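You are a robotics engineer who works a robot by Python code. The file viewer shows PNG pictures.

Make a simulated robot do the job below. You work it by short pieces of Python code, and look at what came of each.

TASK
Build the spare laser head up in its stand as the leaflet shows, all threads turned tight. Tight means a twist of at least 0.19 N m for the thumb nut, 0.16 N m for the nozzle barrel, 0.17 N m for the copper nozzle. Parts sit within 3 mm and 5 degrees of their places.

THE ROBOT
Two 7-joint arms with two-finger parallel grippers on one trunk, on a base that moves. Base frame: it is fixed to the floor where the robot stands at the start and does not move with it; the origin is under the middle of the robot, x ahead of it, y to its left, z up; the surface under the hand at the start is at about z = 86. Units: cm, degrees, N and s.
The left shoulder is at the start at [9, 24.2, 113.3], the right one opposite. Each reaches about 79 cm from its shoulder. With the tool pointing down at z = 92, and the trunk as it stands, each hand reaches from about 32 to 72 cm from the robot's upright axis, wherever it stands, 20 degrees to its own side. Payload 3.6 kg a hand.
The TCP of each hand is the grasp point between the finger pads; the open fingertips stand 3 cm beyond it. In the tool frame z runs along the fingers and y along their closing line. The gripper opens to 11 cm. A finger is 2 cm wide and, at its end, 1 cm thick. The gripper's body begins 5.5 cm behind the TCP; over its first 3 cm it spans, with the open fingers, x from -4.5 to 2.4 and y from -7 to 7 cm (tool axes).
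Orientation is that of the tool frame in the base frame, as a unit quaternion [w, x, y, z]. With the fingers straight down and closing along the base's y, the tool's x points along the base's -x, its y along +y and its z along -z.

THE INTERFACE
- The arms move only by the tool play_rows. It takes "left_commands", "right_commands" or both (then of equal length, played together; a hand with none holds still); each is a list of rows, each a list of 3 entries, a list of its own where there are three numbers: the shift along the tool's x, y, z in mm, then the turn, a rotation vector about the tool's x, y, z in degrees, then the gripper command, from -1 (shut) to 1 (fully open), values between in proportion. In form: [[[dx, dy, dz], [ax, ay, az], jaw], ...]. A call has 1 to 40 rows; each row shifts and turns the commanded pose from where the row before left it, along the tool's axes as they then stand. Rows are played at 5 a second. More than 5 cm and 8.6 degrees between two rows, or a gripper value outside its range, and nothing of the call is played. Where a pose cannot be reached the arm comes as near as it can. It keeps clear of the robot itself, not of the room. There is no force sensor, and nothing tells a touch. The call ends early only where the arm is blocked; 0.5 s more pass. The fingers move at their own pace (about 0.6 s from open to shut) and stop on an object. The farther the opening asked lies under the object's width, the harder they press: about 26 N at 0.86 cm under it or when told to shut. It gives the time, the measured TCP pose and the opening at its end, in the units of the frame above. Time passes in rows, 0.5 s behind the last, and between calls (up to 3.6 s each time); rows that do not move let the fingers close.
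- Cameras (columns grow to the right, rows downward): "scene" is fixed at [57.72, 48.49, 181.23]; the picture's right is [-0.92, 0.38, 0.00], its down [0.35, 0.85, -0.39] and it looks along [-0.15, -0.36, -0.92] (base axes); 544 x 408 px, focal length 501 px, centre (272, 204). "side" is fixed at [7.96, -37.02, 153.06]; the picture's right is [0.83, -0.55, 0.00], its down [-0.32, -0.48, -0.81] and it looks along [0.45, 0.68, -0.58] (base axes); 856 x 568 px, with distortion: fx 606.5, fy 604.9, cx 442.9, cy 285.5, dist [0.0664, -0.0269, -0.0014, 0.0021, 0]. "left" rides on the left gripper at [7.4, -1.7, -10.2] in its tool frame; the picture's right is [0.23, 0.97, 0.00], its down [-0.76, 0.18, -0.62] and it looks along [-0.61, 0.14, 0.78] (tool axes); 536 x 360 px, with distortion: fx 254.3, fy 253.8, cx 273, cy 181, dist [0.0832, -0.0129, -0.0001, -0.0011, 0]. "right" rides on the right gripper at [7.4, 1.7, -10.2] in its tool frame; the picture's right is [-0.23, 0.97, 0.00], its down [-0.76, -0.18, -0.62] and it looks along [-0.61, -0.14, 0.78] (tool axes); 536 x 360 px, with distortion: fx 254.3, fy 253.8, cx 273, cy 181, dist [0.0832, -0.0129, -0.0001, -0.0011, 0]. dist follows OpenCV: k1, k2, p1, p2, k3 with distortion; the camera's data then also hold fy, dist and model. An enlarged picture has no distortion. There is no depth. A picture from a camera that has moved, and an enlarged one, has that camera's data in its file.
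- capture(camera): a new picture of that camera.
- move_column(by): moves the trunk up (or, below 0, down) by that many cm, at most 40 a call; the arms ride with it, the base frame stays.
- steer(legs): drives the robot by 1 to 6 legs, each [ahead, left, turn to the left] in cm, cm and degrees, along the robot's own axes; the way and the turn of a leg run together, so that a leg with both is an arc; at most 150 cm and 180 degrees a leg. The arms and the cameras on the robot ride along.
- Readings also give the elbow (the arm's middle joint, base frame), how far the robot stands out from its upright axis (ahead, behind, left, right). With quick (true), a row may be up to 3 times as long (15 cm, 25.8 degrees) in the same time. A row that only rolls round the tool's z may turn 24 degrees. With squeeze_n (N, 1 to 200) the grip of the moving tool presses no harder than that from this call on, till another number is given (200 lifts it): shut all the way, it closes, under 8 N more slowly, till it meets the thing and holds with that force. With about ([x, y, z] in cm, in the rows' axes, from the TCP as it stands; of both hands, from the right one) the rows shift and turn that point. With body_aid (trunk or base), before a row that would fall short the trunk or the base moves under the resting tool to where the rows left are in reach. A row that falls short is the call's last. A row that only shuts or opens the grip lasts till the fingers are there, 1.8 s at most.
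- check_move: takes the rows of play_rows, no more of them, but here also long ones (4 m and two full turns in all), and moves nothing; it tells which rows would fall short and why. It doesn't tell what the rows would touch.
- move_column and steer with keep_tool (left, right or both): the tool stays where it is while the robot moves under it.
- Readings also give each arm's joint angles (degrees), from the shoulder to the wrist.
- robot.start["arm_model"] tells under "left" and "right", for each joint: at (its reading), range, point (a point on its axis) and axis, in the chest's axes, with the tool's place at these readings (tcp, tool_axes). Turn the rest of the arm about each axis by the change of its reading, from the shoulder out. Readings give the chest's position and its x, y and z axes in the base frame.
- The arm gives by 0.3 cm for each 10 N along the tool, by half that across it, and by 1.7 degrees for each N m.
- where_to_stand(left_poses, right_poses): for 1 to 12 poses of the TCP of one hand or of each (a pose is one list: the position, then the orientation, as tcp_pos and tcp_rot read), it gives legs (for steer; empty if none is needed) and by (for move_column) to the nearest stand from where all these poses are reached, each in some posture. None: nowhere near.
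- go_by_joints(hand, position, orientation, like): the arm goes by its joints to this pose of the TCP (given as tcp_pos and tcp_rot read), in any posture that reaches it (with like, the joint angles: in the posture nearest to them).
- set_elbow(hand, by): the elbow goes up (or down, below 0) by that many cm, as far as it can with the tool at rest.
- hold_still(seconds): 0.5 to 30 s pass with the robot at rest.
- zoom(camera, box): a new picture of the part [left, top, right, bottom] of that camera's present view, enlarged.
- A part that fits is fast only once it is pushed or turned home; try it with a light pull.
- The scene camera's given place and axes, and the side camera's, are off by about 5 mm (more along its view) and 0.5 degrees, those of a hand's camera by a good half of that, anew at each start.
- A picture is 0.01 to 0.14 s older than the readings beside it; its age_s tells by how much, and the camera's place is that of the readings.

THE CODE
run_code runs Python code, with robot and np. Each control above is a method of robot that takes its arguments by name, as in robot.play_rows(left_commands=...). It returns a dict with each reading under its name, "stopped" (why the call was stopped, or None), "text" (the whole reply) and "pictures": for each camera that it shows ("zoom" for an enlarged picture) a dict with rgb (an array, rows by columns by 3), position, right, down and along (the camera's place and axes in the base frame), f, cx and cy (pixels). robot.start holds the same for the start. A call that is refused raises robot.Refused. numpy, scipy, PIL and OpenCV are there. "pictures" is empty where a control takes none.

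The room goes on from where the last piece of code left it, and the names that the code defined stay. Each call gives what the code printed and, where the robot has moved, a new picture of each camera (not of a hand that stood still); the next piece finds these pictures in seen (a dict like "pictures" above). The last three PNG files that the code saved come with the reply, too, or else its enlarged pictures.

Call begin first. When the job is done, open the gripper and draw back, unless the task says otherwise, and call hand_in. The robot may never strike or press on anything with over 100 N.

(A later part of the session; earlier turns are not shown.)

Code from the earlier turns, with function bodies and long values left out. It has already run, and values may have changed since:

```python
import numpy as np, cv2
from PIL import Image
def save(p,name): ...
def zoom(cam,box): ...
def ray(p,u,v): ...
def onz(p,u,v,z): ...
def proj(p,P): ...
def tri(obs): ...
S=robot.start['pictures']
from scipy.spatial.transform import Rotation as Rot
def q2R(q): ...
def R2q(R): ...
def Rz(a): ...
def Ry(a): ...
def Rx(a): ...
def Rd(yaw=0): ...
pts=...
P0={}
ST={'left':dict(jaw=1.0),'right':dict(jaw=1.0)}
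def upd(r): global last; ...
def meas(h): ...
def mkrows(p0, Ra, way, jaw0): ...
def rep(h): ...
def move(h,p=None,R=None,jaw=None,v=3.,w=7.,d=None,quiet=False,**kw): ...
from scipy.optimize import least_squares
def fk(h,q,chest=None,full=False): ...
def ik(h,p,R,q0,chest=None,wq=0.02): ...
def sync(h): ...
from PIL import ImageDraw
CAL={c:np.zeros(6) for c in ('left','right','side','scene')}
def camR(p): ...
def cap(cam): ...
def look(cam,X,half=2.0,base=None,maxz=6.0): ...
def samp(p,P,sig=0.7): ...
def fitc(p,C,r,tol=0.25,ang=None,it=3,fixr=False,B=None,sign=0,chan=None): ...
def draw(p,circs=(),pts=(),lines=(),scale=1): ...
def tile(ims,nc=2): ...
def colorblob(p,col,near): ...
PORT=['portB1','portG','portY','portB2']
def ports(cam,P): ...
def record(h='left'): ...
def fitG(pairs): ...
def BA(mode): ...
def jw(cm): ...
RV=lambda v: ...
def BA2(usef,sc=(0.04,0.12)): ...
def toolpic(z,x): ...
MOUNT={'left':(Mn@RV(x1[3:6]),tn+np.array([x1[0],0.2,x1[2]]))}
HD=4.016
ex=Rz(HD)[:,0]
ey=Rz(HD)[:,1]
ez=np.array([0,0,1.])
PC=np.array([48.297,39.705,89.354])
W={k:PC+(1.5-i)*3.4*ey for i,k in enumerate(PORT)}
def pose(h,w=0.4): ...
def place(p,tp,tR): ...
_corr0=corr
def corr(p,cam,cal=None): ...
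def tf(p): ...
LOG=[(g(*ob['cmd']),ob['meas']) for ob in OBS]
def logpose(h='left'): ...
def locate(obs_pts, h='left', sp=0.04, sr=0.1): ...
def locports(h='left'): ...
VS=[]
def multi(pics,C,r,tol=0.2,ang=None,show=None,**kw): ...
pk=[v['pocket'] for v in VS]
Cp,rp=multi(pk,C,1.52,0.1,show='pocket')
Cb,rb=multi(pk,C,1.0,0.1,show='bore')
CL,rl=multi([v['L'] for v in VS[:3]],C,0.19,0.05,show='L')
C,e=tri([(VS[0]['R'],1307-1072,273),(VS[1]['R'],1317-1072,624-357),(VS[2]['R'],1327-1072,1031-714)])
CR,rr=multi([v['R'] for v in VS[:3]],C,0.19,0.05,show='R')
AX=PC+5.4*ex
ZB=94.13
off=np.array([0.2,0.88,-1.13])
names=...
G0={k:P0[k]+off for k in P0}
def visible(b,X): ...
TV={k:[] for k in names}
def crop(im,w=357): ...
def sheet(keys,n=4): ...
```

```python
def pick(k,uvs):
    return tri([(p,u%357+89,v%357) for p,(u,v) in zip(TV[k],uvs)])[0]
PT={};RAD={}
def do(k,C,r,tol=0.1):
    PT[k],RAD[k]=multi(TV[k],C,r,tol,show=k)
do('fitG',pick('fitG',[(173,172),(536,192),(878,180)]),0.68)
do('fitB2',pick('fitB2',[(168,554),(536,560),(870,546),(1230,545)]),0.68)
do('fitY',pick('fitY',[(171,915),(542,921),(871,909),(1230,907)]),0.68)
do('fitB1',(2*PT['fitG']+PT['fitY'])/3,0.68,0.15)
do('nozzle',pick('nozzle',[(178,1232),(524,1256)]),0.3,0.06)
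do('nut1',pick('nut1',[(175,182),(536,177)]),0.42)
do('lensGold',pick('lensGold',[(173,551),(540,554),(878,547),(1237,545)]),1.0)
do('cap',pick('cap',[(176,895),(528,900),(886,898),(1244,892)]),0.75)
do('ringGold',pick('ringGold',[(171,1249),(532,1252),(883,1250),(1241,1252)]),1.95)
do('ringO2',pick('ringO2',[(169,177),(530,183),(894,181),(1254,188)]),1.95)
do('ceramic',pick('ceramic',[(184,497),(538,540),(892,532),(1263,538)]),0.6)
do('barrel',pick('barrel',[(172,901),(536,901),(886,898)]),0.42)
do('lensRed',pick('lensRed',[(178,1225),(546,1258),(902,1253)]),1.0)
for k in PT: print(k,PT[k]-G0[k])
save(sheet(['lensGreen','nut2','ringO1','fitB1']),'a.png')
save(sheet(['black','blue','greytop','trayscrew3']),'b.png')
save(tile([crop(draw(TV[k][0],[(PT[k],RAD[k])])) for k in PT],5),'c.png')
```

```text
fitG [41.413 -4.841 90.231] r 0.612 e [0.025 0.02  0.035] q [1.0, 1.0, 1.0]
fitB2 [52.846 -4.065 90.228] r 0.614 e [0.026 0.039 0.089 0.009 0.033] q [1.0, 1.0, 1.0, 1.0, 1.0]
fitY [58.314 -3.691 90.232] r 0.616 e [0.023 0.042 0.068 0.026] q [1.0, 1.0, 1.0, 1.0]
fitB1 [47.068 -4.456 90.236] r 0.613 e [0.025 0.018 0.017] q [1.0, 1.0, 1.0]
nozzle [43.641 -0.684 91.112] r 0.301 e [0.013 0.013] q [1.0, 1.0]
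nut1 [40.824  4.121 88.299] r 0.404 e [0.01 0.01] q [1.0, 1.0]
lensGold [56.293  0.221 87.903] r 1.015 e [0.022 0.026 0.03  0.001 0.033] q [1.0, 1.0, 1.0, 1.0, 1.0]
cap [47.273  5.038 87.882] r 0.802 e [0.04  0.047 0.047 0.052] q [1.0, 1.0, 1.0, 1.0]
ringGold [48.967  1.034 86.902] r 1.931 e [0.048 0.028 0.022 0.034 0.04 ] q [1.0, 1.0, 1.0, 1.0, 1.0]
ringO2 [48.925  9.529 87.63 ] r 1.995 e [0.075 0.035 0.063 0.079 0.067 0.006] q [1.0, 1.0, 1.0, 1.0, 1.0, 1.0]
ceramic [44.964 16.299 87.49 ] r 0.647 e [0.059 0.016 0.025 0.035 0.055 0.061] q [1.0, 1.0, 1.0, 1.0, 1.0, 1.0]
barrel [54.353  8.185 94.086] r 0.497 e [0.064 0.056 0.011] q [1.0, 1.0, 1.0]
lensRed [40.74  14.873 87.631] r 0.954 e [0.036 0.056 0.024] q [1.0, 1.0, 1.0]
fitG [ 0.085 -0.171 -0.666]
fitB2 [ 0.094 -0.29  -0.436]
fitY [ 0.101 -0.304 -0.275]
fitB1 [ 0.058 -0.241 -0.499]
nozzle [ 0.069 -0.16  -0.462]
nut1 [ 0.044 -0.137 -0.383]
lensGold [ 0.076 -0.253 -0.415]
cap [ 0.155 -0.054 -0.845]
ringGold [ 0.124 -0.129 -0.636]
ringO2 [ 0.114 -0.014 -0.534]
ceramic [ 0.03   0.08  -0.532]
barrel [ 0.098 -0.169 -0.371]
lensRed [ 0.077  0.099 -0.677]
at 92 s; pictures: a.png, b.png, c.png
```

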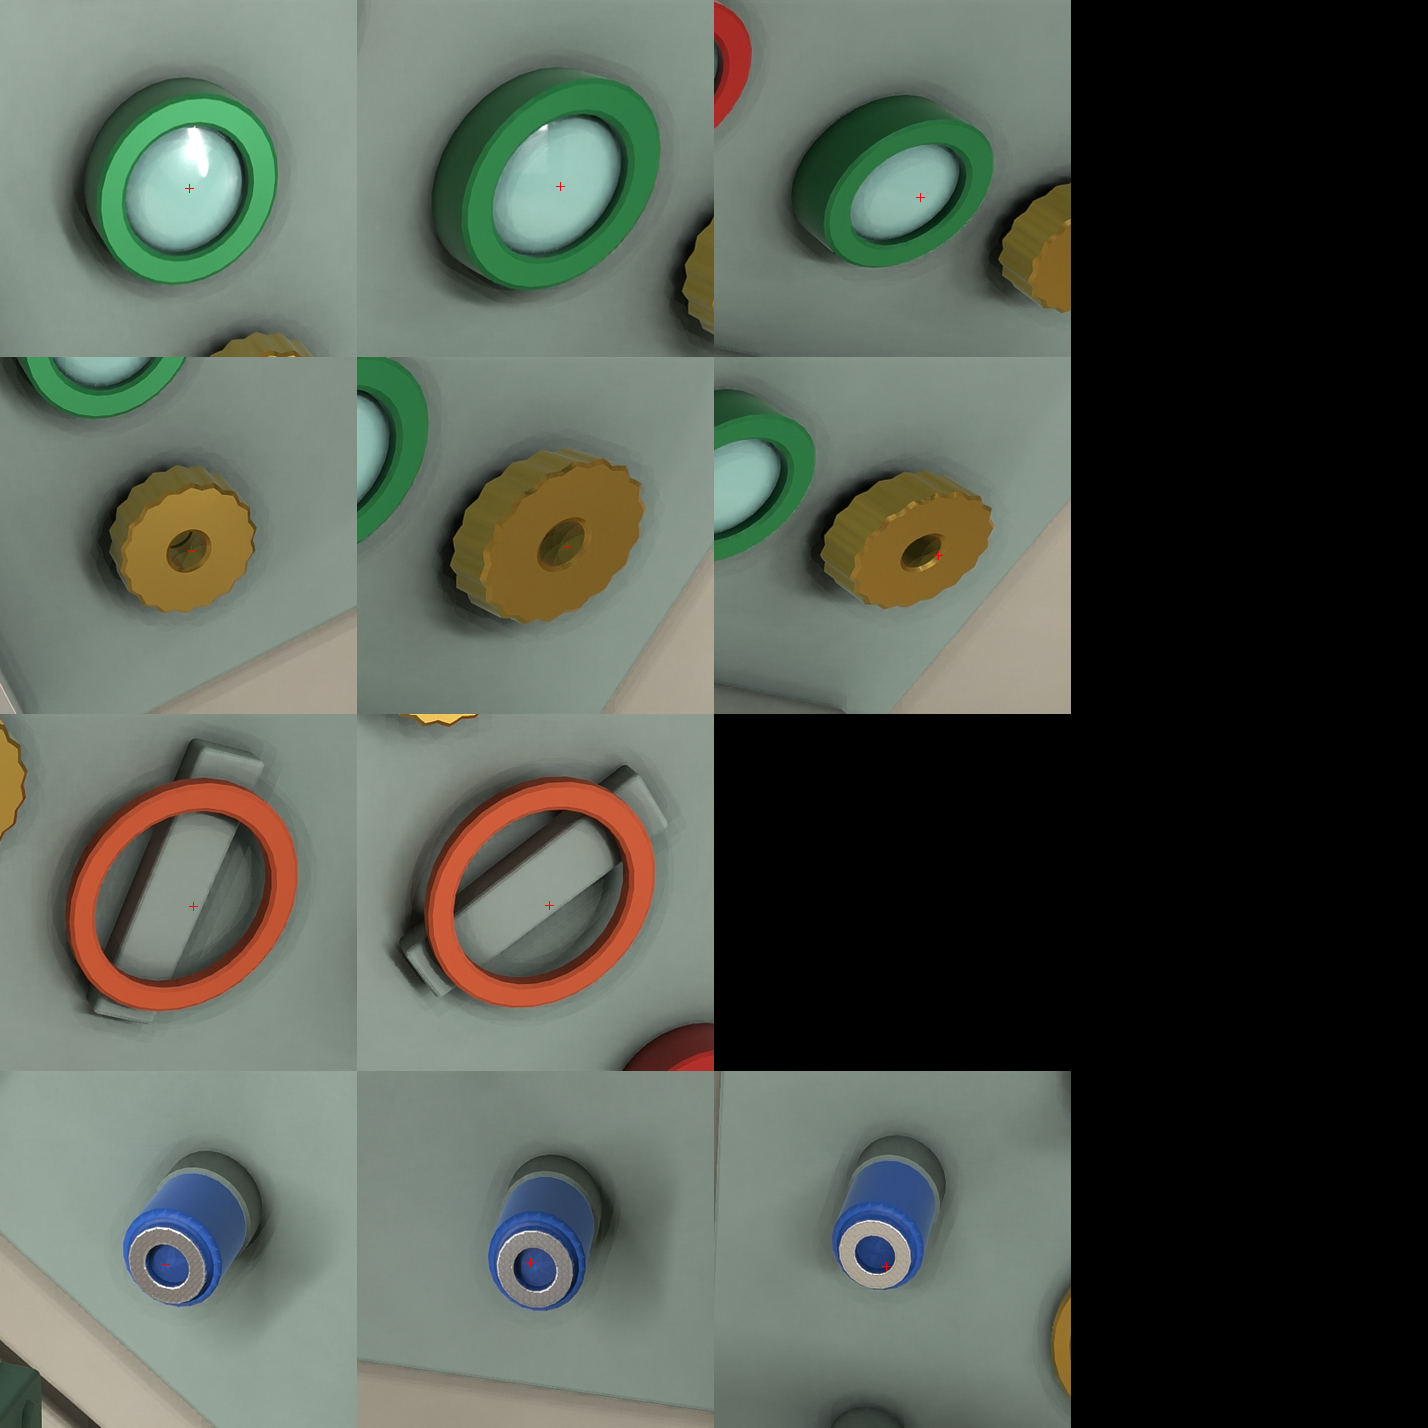

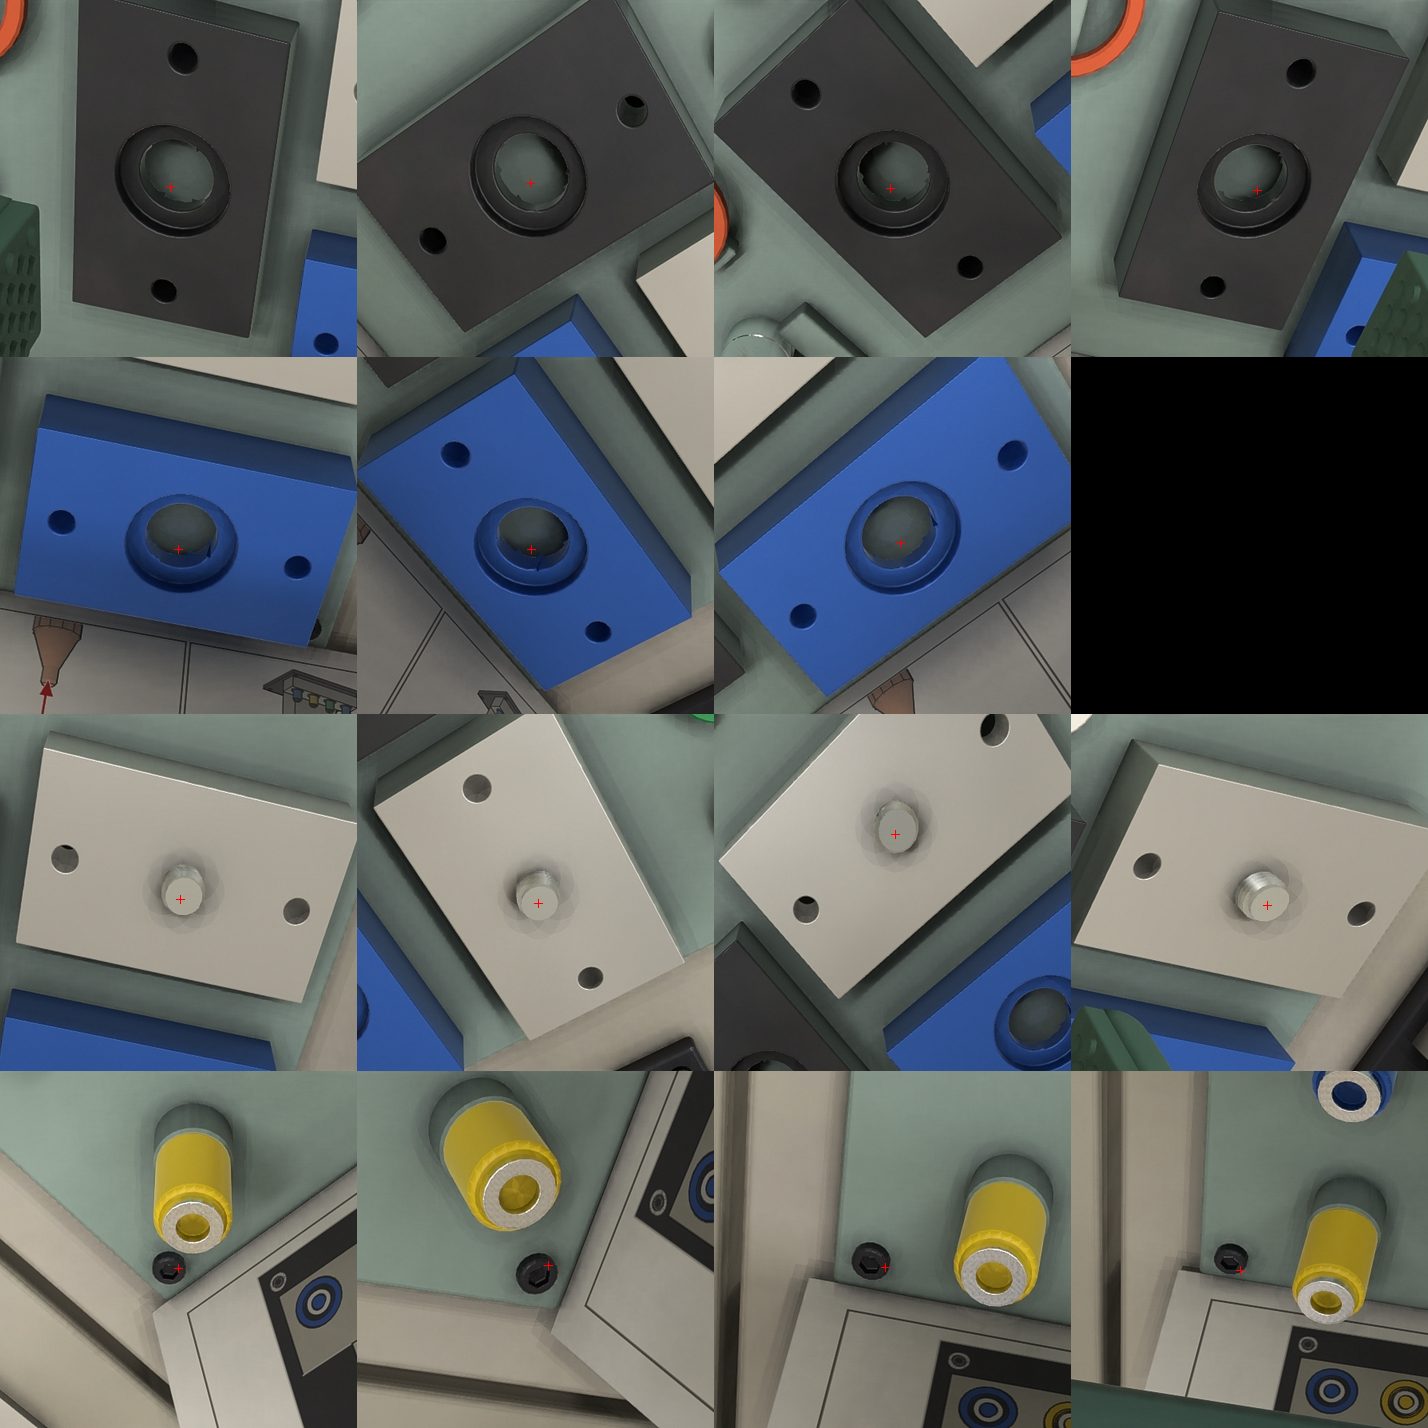

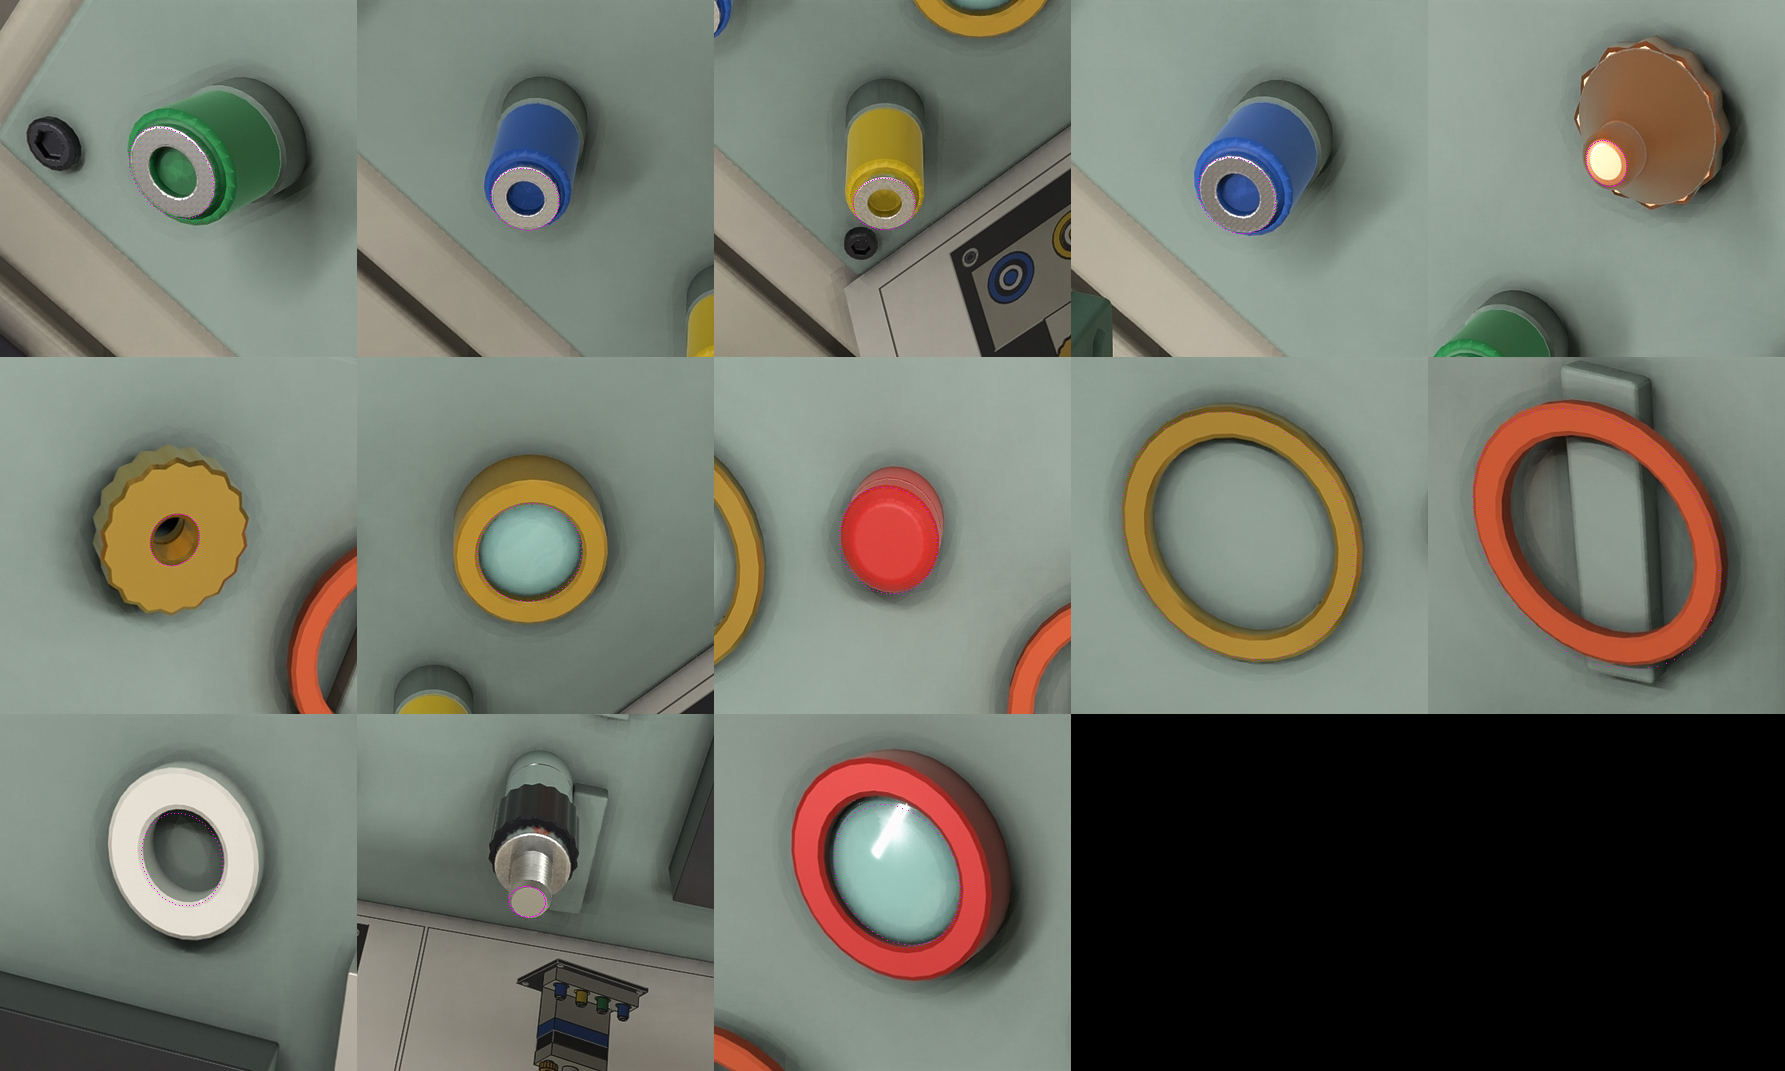

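```python
do('lensGreen',pick('lensGreen',[(187,188),(561,185),(909,193)]),1.0)
do('nut2',pick('nut2',[(188,550),(565,545),(925,552)]),0.4,0.06)
do('ringO1',pick('ringO1',[(183,895),(541,894)]),1.95)
def doh(name,k,uvs,r=0.4,tol=0.08):
    PT[name],RAD[name]=multi(TV[k][:len(uvs)],pick(k,uvs),r,tol,show=name)
doh('blk_h1','black',[(182,58),(632,110),(805,93),(1301,72)])
doh('blk_h2','black',[(163,290),(432,240),(970,267),(1212,286)])
doh('blu_h1','blue',[(61,522),(455,454),(802,615)])
doh('blu_h2','blue',[(297,567),(598,631),(1012,455)])
doh('gr_h1','greytop',[(64,858),(477,788),(805,909),(1146,866)])
doh('gr_h2','greytop',[(296,911),(590,978),(994,728),(1361,913)])
doh('greytop','greytop',[(183,896),(539,903),(899,831),(1269,904)],0.5)
doh('trayscrew3','trayscrew3',[(168,1268),(537,1274),(870,1262),(1231,1259)],0.45)
print('corners blk',pick('black',[(73,300),(464,331),(925,336),(1119,296)]))
print('corner blue',tri([(TV['blue'][0],38+89,428-357),(TV['blue'][1],515-357+89,373-357)]))
print('corner blue bottom',tri([(TV['blue'][0],46+89,394-357),(TV['blue'][1],519-357+89,356-357)]))
print('grey',tri([(TV['greytop'][0],44+89,748-714),(TV['greytop'][3],1158-1071+89,764-714)]),tri([(TV['greytop'][0],50+89,731-714),(TV['greytop'][3],1132-1071+89,741-714)]))
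for a,b in (('blk_h1','blk_h2'),('blu_h1','blu_h2'),('gr_h1','gr_h2')):
    d=PT[b]-PT[a];print(a,(PT[a]+PT[b])/2,np.linalg.norm(d),np.degrees(np.arctan2(d[1],d[0])))
# fixed cameras
LM={k:W[k] for k in PORT};LM.update(pocket=W['pocket'],postLtop=W['postL'],postRtop=W['postR'])
for k in ['fitG','fitB1','fitB2','fitY','barrel','nut1','nut2','blk_h1','blk_h2','blu_h1','blu_h2','gr_h1','gr_h2','greytop','nozzle']: LM[k]=PT[k]
for cam,i in (('scene',0),('side',1)):
    def f(x): return np.concatenate([proj(_corr0(pts[k][i][0],cam,x),LM[k])-np.array(pts[k][i][1:]) for k in LM]+[x[:3]/1.,x[3:]/1.])
    s=least_squares(f,np.zeros(6),loss='soft_l1');CAL[cam]=s.x;print(cam,s.x,s.fun[:-6].std());print(s.fun[:-6].reshape(-1,2).T.round(1))
```

```text
lensGreen [41.278 20.693 87.752] r 0.984 e [0.006 0.054 0.05 ] q [1.0, 1.0, 1.0]
nut2 [41.164 25.054 87.996] r 0.399 e [0.033 0.005 0.038] q [1.0, 1.0, 1.0]
ringO1 [41.437  8.854 87.914] r 1.976 e [0.014 0.014] q [1.0, 1.0]
blk_h1 [48.602 15.739 88.686] r 0.371 e [0.035 0.023 0.002 0.026] q [1.0, 1.0, 1.0, 1.0]
blk_h2 [55.208 16.064 88.647] r 0.363 e [0.049 0.045 0.006 0.039] q [1.0, 1.0, 1.0, 1.0]
blu_h1 [55.631 20.978 88.53 ] r 0.372 e [0.036 0.042 0.012] q [1.0, 1.0, 1.0]
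blu_h2 [55.157 27.605 88.531] r 0.373 e [0.039 0.052 0.013] q [1.0, 1.0, 1.0]
gr_h1 [48.077 20.433 88.655] r 0.369 e [0.036 0.036 0.009 0.029] q [1.0, 1.0, 1.0, 1.0]
gr_h2 [47.603 27.032 88.645] r 0.369 e [0.037 0.045 0.016 0.025] q [1.0, 1.0, 1.0, 1.0]
greytop [47.853 23.742 89.544] r 0.496 e [0.039 0.034 0.011 0.03 ] q [1.0, 1.0, 1.0, 1.0]
trayscrew3 [60.676 -6.214 86.733] r 0.443 e [0.015 0.029 0.035 0.019] q [1.0, 1.0, 1.0, 1.0]
corners blk [54.198 14.909 92.555]
corner blue (array([53.093, 19.818, 88.553]), [0.00019771745947556868, 0.0001977174594799572])
corner blue bottom (array([53.086, 19.893, 86.89 ]), [0.20632568230088077, 0.20632568230087212])
grey (array([45.575, 19.278, 88.665]), [0.024757811965445773, 0.024757811965425588]) (array([45.583, 19.289, 86.591]), [0.05079409658125766, 0.0507940965812662])
blk_h1 [51.905 15.901 88.667] 6.614731932157802 2.8175446140028835
blu_h1 [55.394 24.291 88.53 ] 6.643707515991665 94.09072651587766
gr_h1 [47.84  23.733 88.65 ] 6.615742776846061 94.10823739719122
scene [ 0.214  0.505  1.193 -0.569  0.27   0.095] 1.130997991949727
[[-0.4 -0.3 -0.3  0.5 -0.7 -0.4  0.1 -0.4  0.1 -0.3 -0.2 -0.3 -0.4 -0.5  1.7  1.  -0.2  0.2  1.3  0.7  1.4 -0.4]
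 [ 0.2 -0.2 -0.9 -1.  -1.  -0.7 -0.8  0.5 -1.2 -1.1 -1.6  0.9 -2.2  2.7  1.6  1.2  2.3  3.2  0.9  1.6  1.3 -0.9]]
side [ 0.231 -0.218 -0.461 -0.326 -0.01  -0.063] 1.1065575060521775
[[ 0.9  1.3  0.4  0.3 -0.4 -0.3 -0.1  0.2 -0.3 -0.   0.2 -0.1  1.5 -0.2 -0.  -1.8  0.5 -2.6 -0.4 -0.8 -1.2  0.2]
 [-0.  -0.7  0.1  0.5  1.1 -3.  -3.1 -0.1  0.1  0.3 -1.2  2.7 -1.4  1.   0.3  0.1  1.2  0.3  0.9  0.4 -0.6 -0.4]]
at 92 s; pictures: none, as the robot has not moved
```

```python
def profile(p,C,z0,z1,hw=2.0,res=100,grid=True,sig=0):
    C=np.array(C,float);d=C-p['position'];d[2]=0;d/=np.linalg.norm(d);a=np.array([d[1],-d[0],0])
    xs=np.arange(-hw,hw,1/res);zs=np.arange(z1,z0,-1/res)
    P=np.r_[C[:2],0]+xs[None,:,None]*a+zs[:,None,None]*ez
    im=Image.fromarray(np.clip(samp(p,P,sig),0,255).astype(np.uint8));dr=ImageDraw.Draw(im)
    if grid:
        for z in np.arange(np.ceil(z0*2)/2,z1,0.5):
            y=(z1-z)*res;dr.line((0,y,14,y),fill=(255,0,0));dr.text((16,y-5),'%.1f'%z,fill=(255,0,0))
            for x in np.arange(-np.floor(hw*2)/2,hw,0.5):
                u=(x+hw)*res;dr.line((u-2,y,u+2,y),fill=(255,0,255) if abs(x)>.01 else (0,255,255));dr.line((u,y-2,u,y+2),fill=(255,0,255) if abs(x)>.01 else (0,255,255))
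    return np.array(im)
def topview(p,C,hw=2.0,res=100,circs=(),sig=0,hd=HD):
    C=np.array(C,float);xs=np.arange(-hw,hw,1/res);B=Rz(hd)
    P=C-xs[:,None,None]*B[:,0]-xs[None,:,None]*B[:,1]
    im=Image.fromarray(np.clip(samp(p,P,sig),0,255).astype(np.uint8));dr=ImageDraw.Draw(im);c=hw*res
    dr.line((c-5,c,c+5,c),fill=(255,0,0));dr.line((c,c-5,c,c+5),fill=(255,0,0))
    for r in circs:
        for t in np.linspace(0,2*np.pi,90): dr.point((c+r*res*np.cos(t),c+r*res*np.sin(t)),fill=(255,0,255))
    return np.array(im)
move('left',(46,16,108),Rd(4));logpose()
b=cap('side')
save(tile([profile(look('side',PT[k]-[0,0,3.5],5,b),PT[k],85,95.2,1.9,90) for k in ('barrel','nozzle','fitG')],3),'a.png')
save(tile([profile(look('side',PT[k],3,b),PT[k],84.8,89.8,2.2,90) for k in ('nut1','cap','ceramic','lensGold','lensRed','lensGreen','ringGold','ringO1','ringO2','nut2')],4),'b.png')
```

```text
left p [ 45.78  16.2  108.22] err(mm) [-2.2  2.   2.2] rot [-0.458 -0.016 -0.331] open 11.02 J [90.1, 65.9, -88.2, 121.2, 122.2, -107.8, 111.1] stop None
at 94 s; pictures: scene, left, side, a.png, b.png
```

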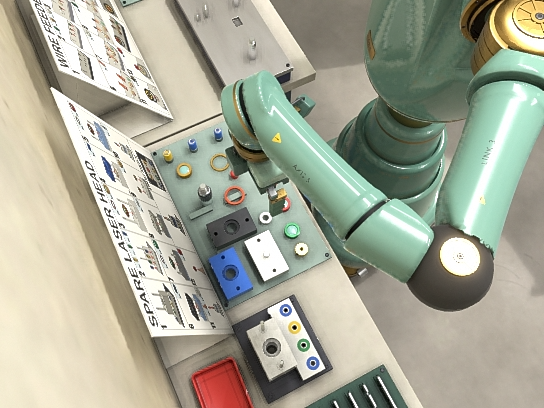

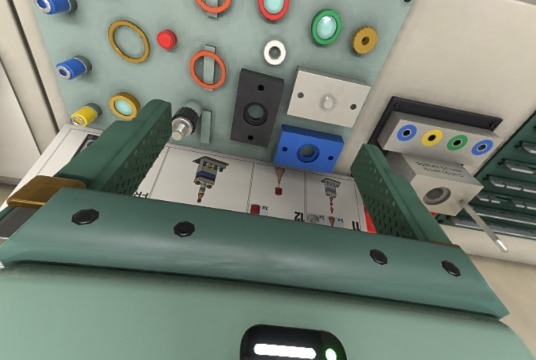

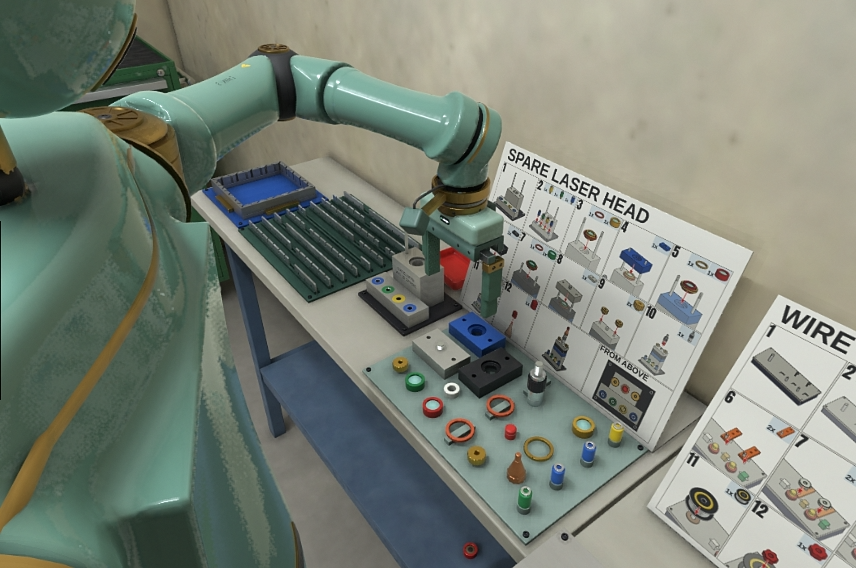

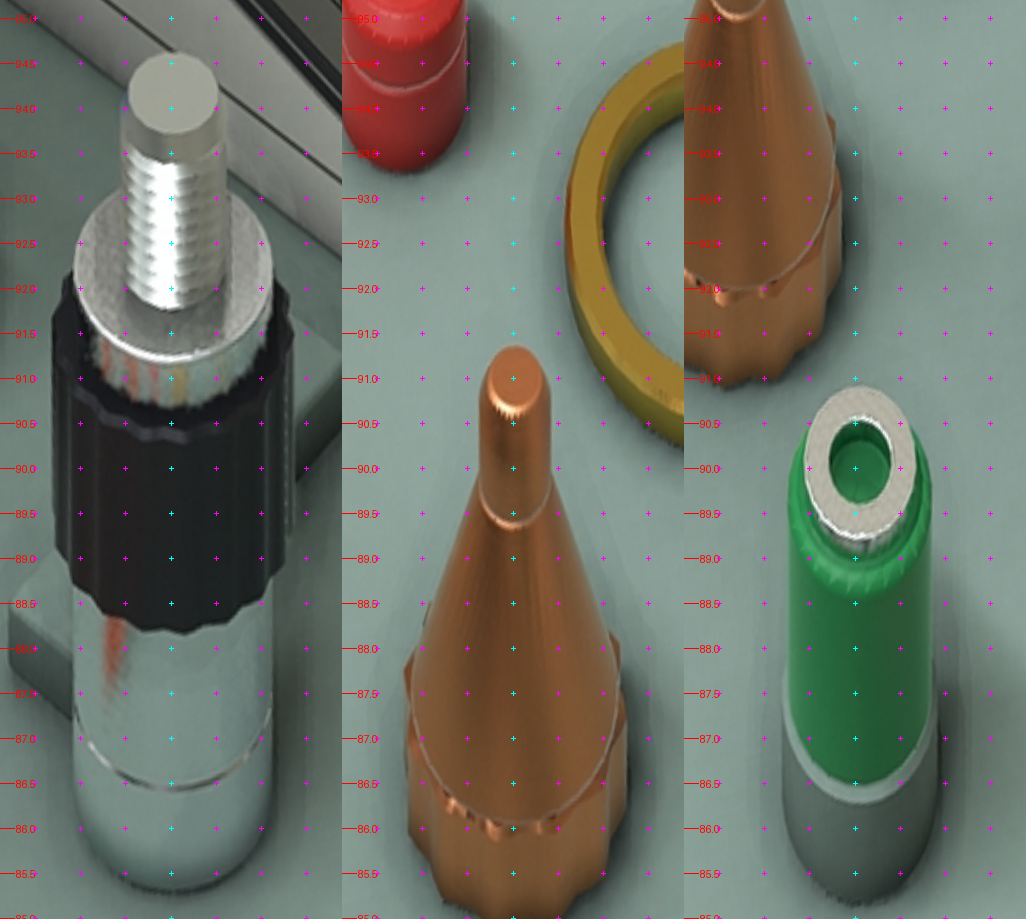

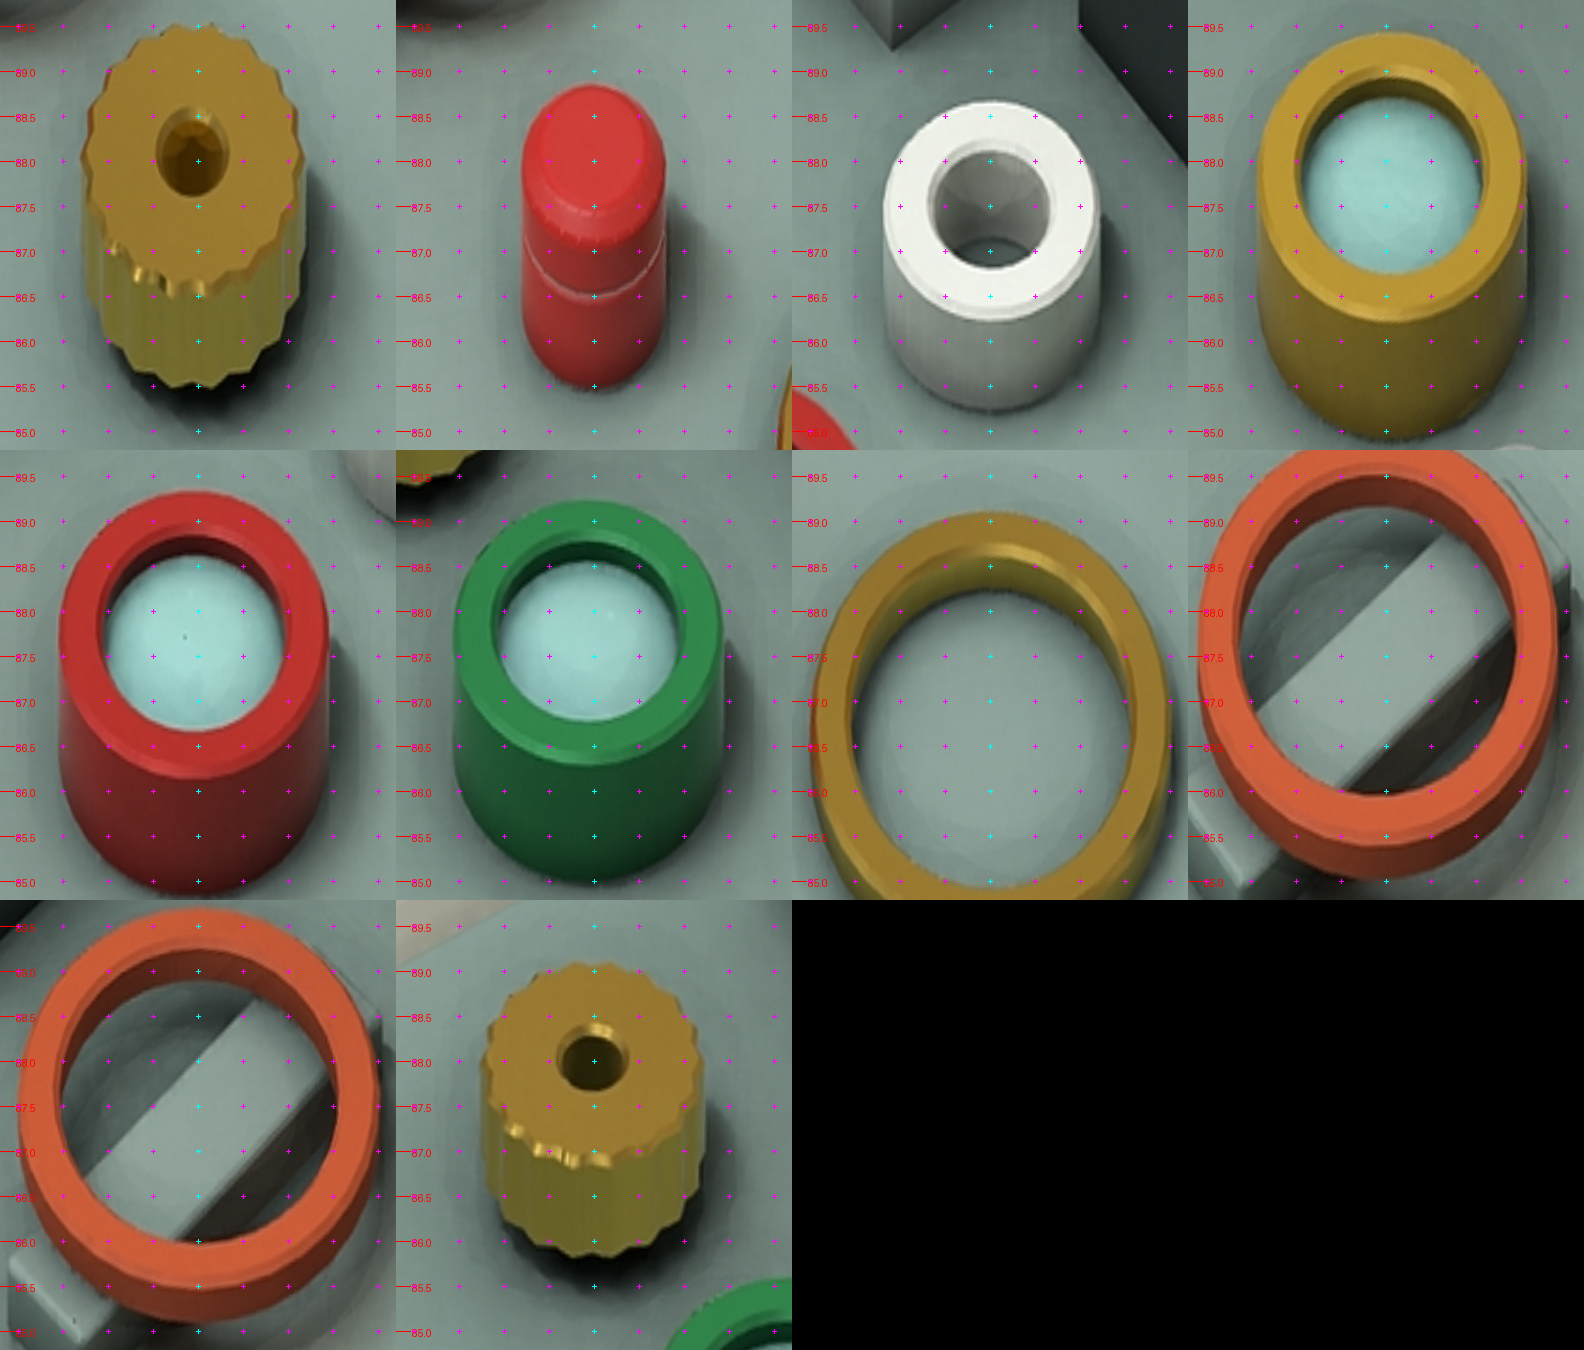

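```python
g2,x,sd=fitG(LOG);print(x,sd)
E=np.array([np.r_[10*(b[0]-g2(*a)[0]),Rot.from_matrix(b[1]@g2(*a)[1].T).as_rotvec(degrees=True)] for a,b in LOG]);print(E.T.round(1))
def fuse(a,b,w=0.4):
    return a[0]+w*(b[0]-a[0]),RV(w*Rot.from_matrix(b[1]@a[1].T).as_rotvec(degrees=True))@a[1]
for k in TV:
    for i,p in enumerate(TV[k]):
        j=np.argmin([np.linalg.norm(a[0]-p['tool'][0]) for a,b in LOG]);a,b=LOG[j]
        TV[k][i]=place(p,*fuse(g2(*a),b))
LOG=[(g2(*a),b) for a,b in LOG];ST['left']['p'],ST['left']['R']=g2(ST['left']['p'],ST['left']['R'])
old=dict(PT)
for k in list(PT):
    src={'blk':'black','blu':'blue','gr_':'greytop'}.get(k[:3],k)
    PT[k],RAD[k]=multi(TV[src][:4] if src!=k else TV[k],PT[k],RAD[k],0.1,show=k)
print(np.mean([PT[k]-old[k] for k in PT],0))
```

```text
[-0.012 -0.004  0.072 -0.131  0.028 -0.04 ] [0.944 0.946 0.81  0.197 0.169 0.189]
[[-0.5 -1.2  1.6 -1.2 -0.1 -0.5 -0.9  0.2  1.6  0.5  0.8 -0.1  0.1  0.4  0.  -1.9 -0.5  0.6 -0.2  0.7 -0.7  1.1  0.6  0.  -1.3  1.7  0.3  0.1 -2. ]
 [-0.1  0.3 -1.   0.8  0.8  0.   0.5 -0.7 -0.   0.3 -0.3  0.8 -0.4 -0.6 -0.6  1.8  0.3 -0.4  1.  -0.6  0.7 -0.2 -1.8 -1.1 -2.4  0.4  1.1 -0.8  2. ]
 [-0.3  0.1 -1.3 -0.9 -0.9 -1.4  0.2  0.6 -0.8 -0.1 -0.9  0.4 -0.3 -0.8 -1.1  2.   0.4  0.4 -0.5  1.2  0.8  0.4 -0.2 -0.1 -0.1  0.6  0.3  1.2  1.2]
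 [ 0.4  0.2  0.4  0.3  0.1  0.3  0.1  0.1  0.2 -0.   0.2 -0.1 -0.3  0.2 -0.1 -0.2 -0.1 -0.2 -0.1 -0.1  0.1  0.   0.2  0.1  0.2  0.2  0.2 -0.1 -0.3]
 [ 0.   0.1  0.1  0.1 -0.1 -0.  -0.3 -0.   0.1  0.1  0.2 -0.2 -0.1 -0.2 -0.1 -0.   0.1  0.3 -0.3 -0.3  0.2  0.3  0.3  0.1  0.1  0.1 -0.   0.  -0. ]
 [-0.1 -0.2 -0.   0.2 -0.1  0.3 -0.1 -0.1 -0.1  0.1 -0.1  0.1  0.1  0.4  0.3  0.1  0.1  0.4 -0.2 -0.3 -0.  -0.1 -0.1  0.2 -0.1 -0.2 -0.3 -0.1 -0.3]]
fitG [41.421 -4.871 90.133] r 0.615 e [0.071 0.084 0.046] q [1.0, 1.0, 1.0]
fitB2 [52.908 -4.09  90.133] r 0.618 e [0.07  0.087 0.073 0.023 0.05 ] q [1.0, 1.0, 1.0, 1.0, 1.0]
fitY [58.418 -3.712 90.144] r 0.621 e [0.076 0.086 0.068 0.006] q [1.0, 1.0, 1.0, 1.0]
fitB1 [47.107 -4.478 90.153] r 0.62 e [0.07  0.084 0.035] q [1.0, 1.0, 1.0]
nozzle [43.673 -0.654 90.963] r 0.279 e [0.052 0.052] q [1.0, 1.0]
nut1 [40.801  4.094 88.378] r 0.404 e [0.01 0.01] q [1.0, 1.0]
lensGold [56.352  0.218 87.83 ] r 1.02 e [0.04  0.063 0.029 0.029 0.038] q [1.0, 1.0, 1.0, 1.0, 1.0]
cap [47.251  5.008 87.958] r 0.802 e [0.04  0.047 0.047 0.052] q [1.0, 1.0, 1.0, 1.0]
ringGold [48.939  0.998 87.001] r 1.927 e [0.055 0.041 0.062 0.029 0.041] q [1.0, 1.0, 1.0, 1.0, 1.0]
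ringO2 [48.908  9.498 87.699] r 1.995 e [0.079 0.038 0.059 0.08  0.063 0.01 ] q [1.0, 1.0, 1.0, 1.0, 1.0, 1.0]
ceramic [44.964 16.265 87.507] r 0.65 e [0.07  0.028 0.042 0.057 0.095 0.078] q [1.0, 1.0, 1.0, 1.0, 1.0, 1.0]
barrel [54.334  8.16  94.155] r 0.497 e [0.064 0.056 0.011] q [1.0, 1.0, 1.0]
lensRed [40.721 14.845 87.694] r 0.953 e [0.036 0.056 0.024] q [1.0, 1.0, 1.0]
lensGreen [41.262 20.666 87.807] r 0.984 e [0.006 0.053 0.049] q [1.0, 1.0, 1.0]
nut2 [41.161 24.997 88.076] r 0.4 e [0.047 0.033 0.077] q [1.0, 1.0, 1.0]
ringO1 [41.416  8.827 87.985] r 1.976 e [0.014 0.014] q [1.0, 1.0]
blk_h1 [48.584 15.709 88.747] r 0.371 e [0.035 0.025 0.002 0.026] q [1.0, 1.0, 1.0, 1.0]
blk_h2 [55.191 16.031 88.705] r 0.364 e [0.049 0.046 0.006 0.04 ] q [1.0, 1.0, 1.0, 1.0]
blu_h1 [55.615 20.945 88.581] r 0.372 e [0.036 0.042 0.011] q [1.0, 1.0, 1.0]
blu_h2 [55.145 27.572 88.572] r 0.373 e [0.039 0.052 0.014] q [1.0, 1.0, 1.0]
gr_h1 [48.061 20.404 88.709] r 0.369 e [0.036 0.036 0.009 0.029] q [1.0, 1.0, 1.0, 1.0]
gr_h2 [47.59  27.003 88.69 ] r 0.369 e [0.037 0.045 0.016 0.025] q [1.0, 1.0, 1.0, 1.0]
greytop [47.839 23.715 89.591] r 0.495 e [0.039 0.034 0.012 0.031] q [1.0, 1.0, 1.0, 1.0]
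trayscrew3 [60.807 -6.265 86.591] r 0.445 e [0.043 0.064 0.029 0.007] q [1.0, 1.0, 1.0, 1.0]
[ 0.007 -0.027  0.013]
at 94 s; pictures: none, as the robot has not moved
```

```python
PT={k:(PT[k]+old[k])/2 for k in PT}
_pose0=pose
def pose(h,w=0.55): return _pose0(h,w)
sc=_corr0(S['scene'],'scene');sd_=_corr0(S['side'],'side')
LTL=tri([(sc,160,337),(sd_,506,142)]);LTR=tri([(sc,51,88),(sd_,753,251)]);print(LTL,LTR)
LBR=onz(sd_,652,451,86.1);print(LBR)
nL=np.cross(LTL[0]-LTR[0],LBR-LTR[0]);nL/=np.linalg.norm(nL);nL*=-np.sign(nL[0]);print(nL)
def leafclear(p,R,op=11):
    c=[(x,y,z) for x in(-4.5,2.4) for y in(-7,7) for z in(-5.5,-8.5)]+[(x,s*(op/2+1.2),3) for x in(-1,1) for s in(-1,1)]+[(10,-2,-10),(10,2,-10),(8,-4,-9),(8,1,-9)]
    return min((np.array(p)+R@np.array(q)-LBR)@nL for q in c)
print(leafclear([58.3,-3.7,91.4],Rd(4),3),leafclear([55.4,24.3,90],Rd(4),10),leafclear([55.4,24.3,90],Rd(94),6.5),leafclear([56.3,.2,90],Rd(4),4))
def settle(h='left',n=1):
    for i in range(n): move(h,quiet=True)
def hover(k,ztip,op,yaw=4,up=2.0):
    X=PT[k];p=np.r_[X[:2],ztip+3+up]
    z=max(ST['left']['p'][2],p[2],100)
    move('left',np.r_[ST['left']['p'][:2],z],quiet=True)
    move('left',np.r_[p[:2],z],Rd(yaw),jaw=jw(op),quiet=True);move('left',p,v=2,quiet=True);settle();rep('left')
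def intool(X): 
    p,R=pose('left');return R.T@(X-p)
hover('fitB1',88.5,2.8,up=2.6)
z=look('left',PT['fitB1'],2.0);C,r,q=fitc(z,PT['fitB1'],0.615,0.12);print(C,r,q,intool(C))
zs=look('side',PT['fitB1']+[0,0,3],9)
save(draw(z,[(C,r)],scale=1.5),'a.png');save(zs,'b.png')
```

```text
(array([ 67.529,  35.258, 114.781]), [0.4422135970110562, 0.4422135970110353]) (array([ 71.118,  -6.696, 114.985]), [0.0706278913682255, 0.07062789136825885])
[62.047 -7.297 86.1  ]
[-0.951 -0.08   0.3  ]
2.131004694098356 2.231298636102187 -0.19224866500171345 3.3004065378092227
left p [47.15 -4.65 94.12] err(mm) [ 0.627 -1.829  0.2  ] rot [-0.115 -0.004  0.013] open 2.78 J [75.7, 25.0, -92.9, 89.8, 101.8, -95.1, 117.1] stop None
[47.094 -4.47  90.194] 0.6130767035426169 0.9583333333333334 [0.021 0.104 3.916]
at 98 s; pictures: scene, left, side, a.png, b.png
```

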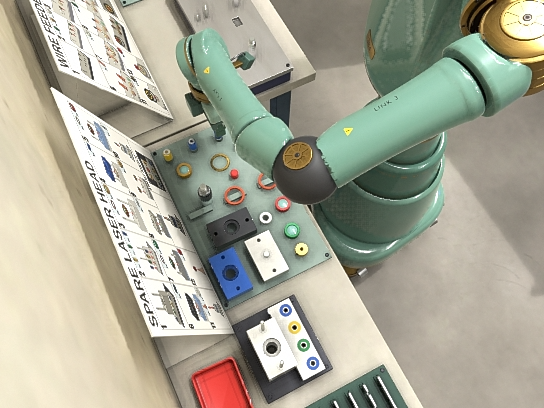

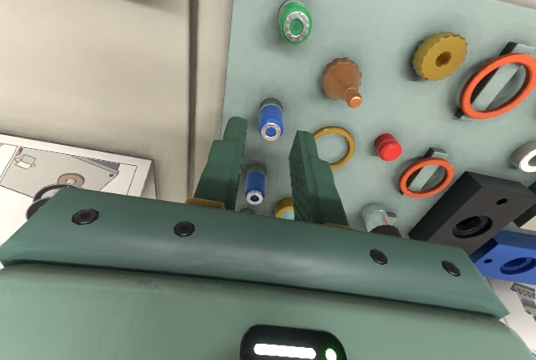

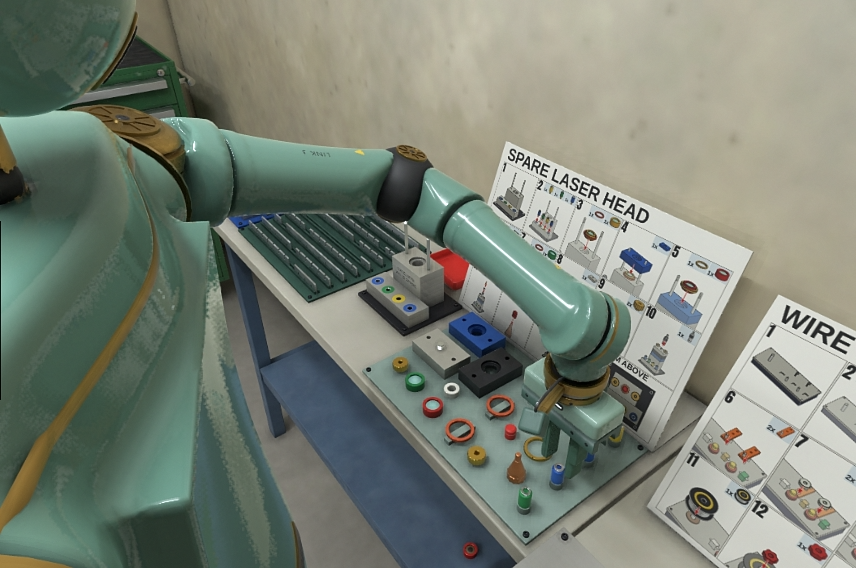

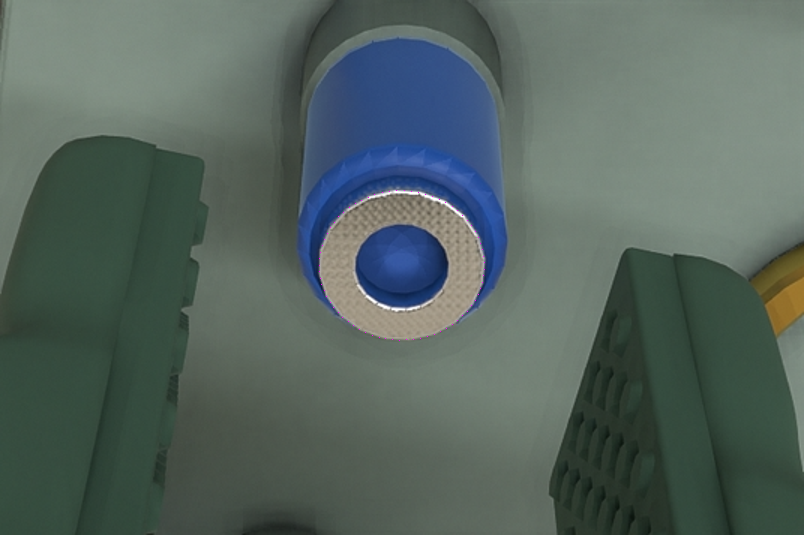

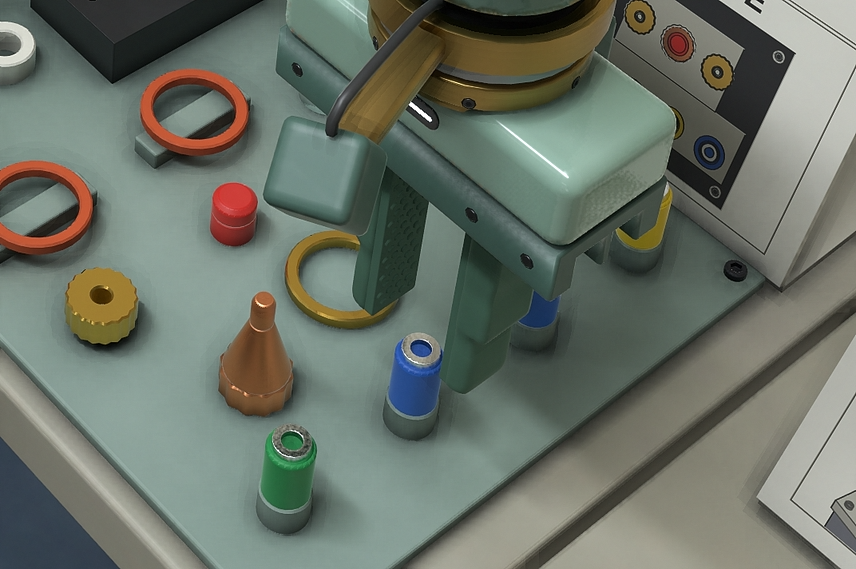

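```python
def tshift(T,**kw):
    return move('left',d=ST['left']['R']@np.array(T,float),**kw)
def grip(jaw=-1,**kw):
    move('left',jaw=jaw,quiet=True,**kw);settle();rep('left')
T=intool(C);tshift([T[0],T[1],0],quiet=True);move('left',d=[0,0,-2.6],v=1,quiet=True);settle();rep('left')
z=look('left',PT['fitB1'],2.0);C,r,q=fitc(z,PT['fitB1'],0.615,0.12);print(C,r,q,intool(C))
grip()
z1=look('left',PT['fitB1'],2.0);C,r,q=fitc(z1,PT['fitB1'],0.615,0.12);T1=intool(C);print(C,r,q,T1)
move('left',d=[0,0,1.5],v=0.5,quiet=True);move('left',d=[0,0,4],v=2,quiet=True);settle();rep('left')
p,R=pose('left');z2=look('left',p+R@(T1+[0,0,1.5]),2.4);C,r,q=fitc(tf(z2),T1,0.615,0.12);print(C,r,q)
zs=look('side',p+R@(T1+[0,0,1.5]),3)
save(tile([z1['rgb'],draw(tf(z2),[(C,r),(C+[0,0,2.6],0.8),(C+[0,0,3.6],0.4)])]),'a.png');save(draw(zs,[(p+R@C,r),(p+R@(C+[0,0,2.6]),0.8),(p+R@(C+[0,0,3.6]),0.4)]),'b.png')
```

```text
left p [47.08 -4.42 91.47] err(mm) [ 0.211 -0.553 -0.3  ] rot [-0.115 -0.004  0.013] open 2.78 J [72.6, 24.3, -93.2, 87.3, 98.1, -92.3, 114.9] stop None
[47.159 -4.438 90.194] 0.6105566471115902 1.0 [-0.085 -0.047  1.289]
left p [47.08 -4.43 91.54] err(mm) [ 0.211 -0.653  0.4  ] rot [-0.115 -0.004  0.013] open 1.47 J [72.6, 24.2, -93.2, 87.1, 98.1, -92.3, 114.8] stop None
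[47.19  -4.36  90.194] 0.6130134631252285 0.9583333333333334 [-0.123  0.033  1.328]
left p [47.14 -4.32 96.87] err(mm) [ 0.811  0.447 -1.3  ] rot [-0.115 -0.004  0.013] open 1.47 J [78.9, 26.3, -92.6, 92.7, 105.6, -97.7, 119.3] stop None
[-0.11   0.029  1.328] 0.6208027559968281 0.9
at 103 s; pictures: scene, left, side, a.png, b.png
```

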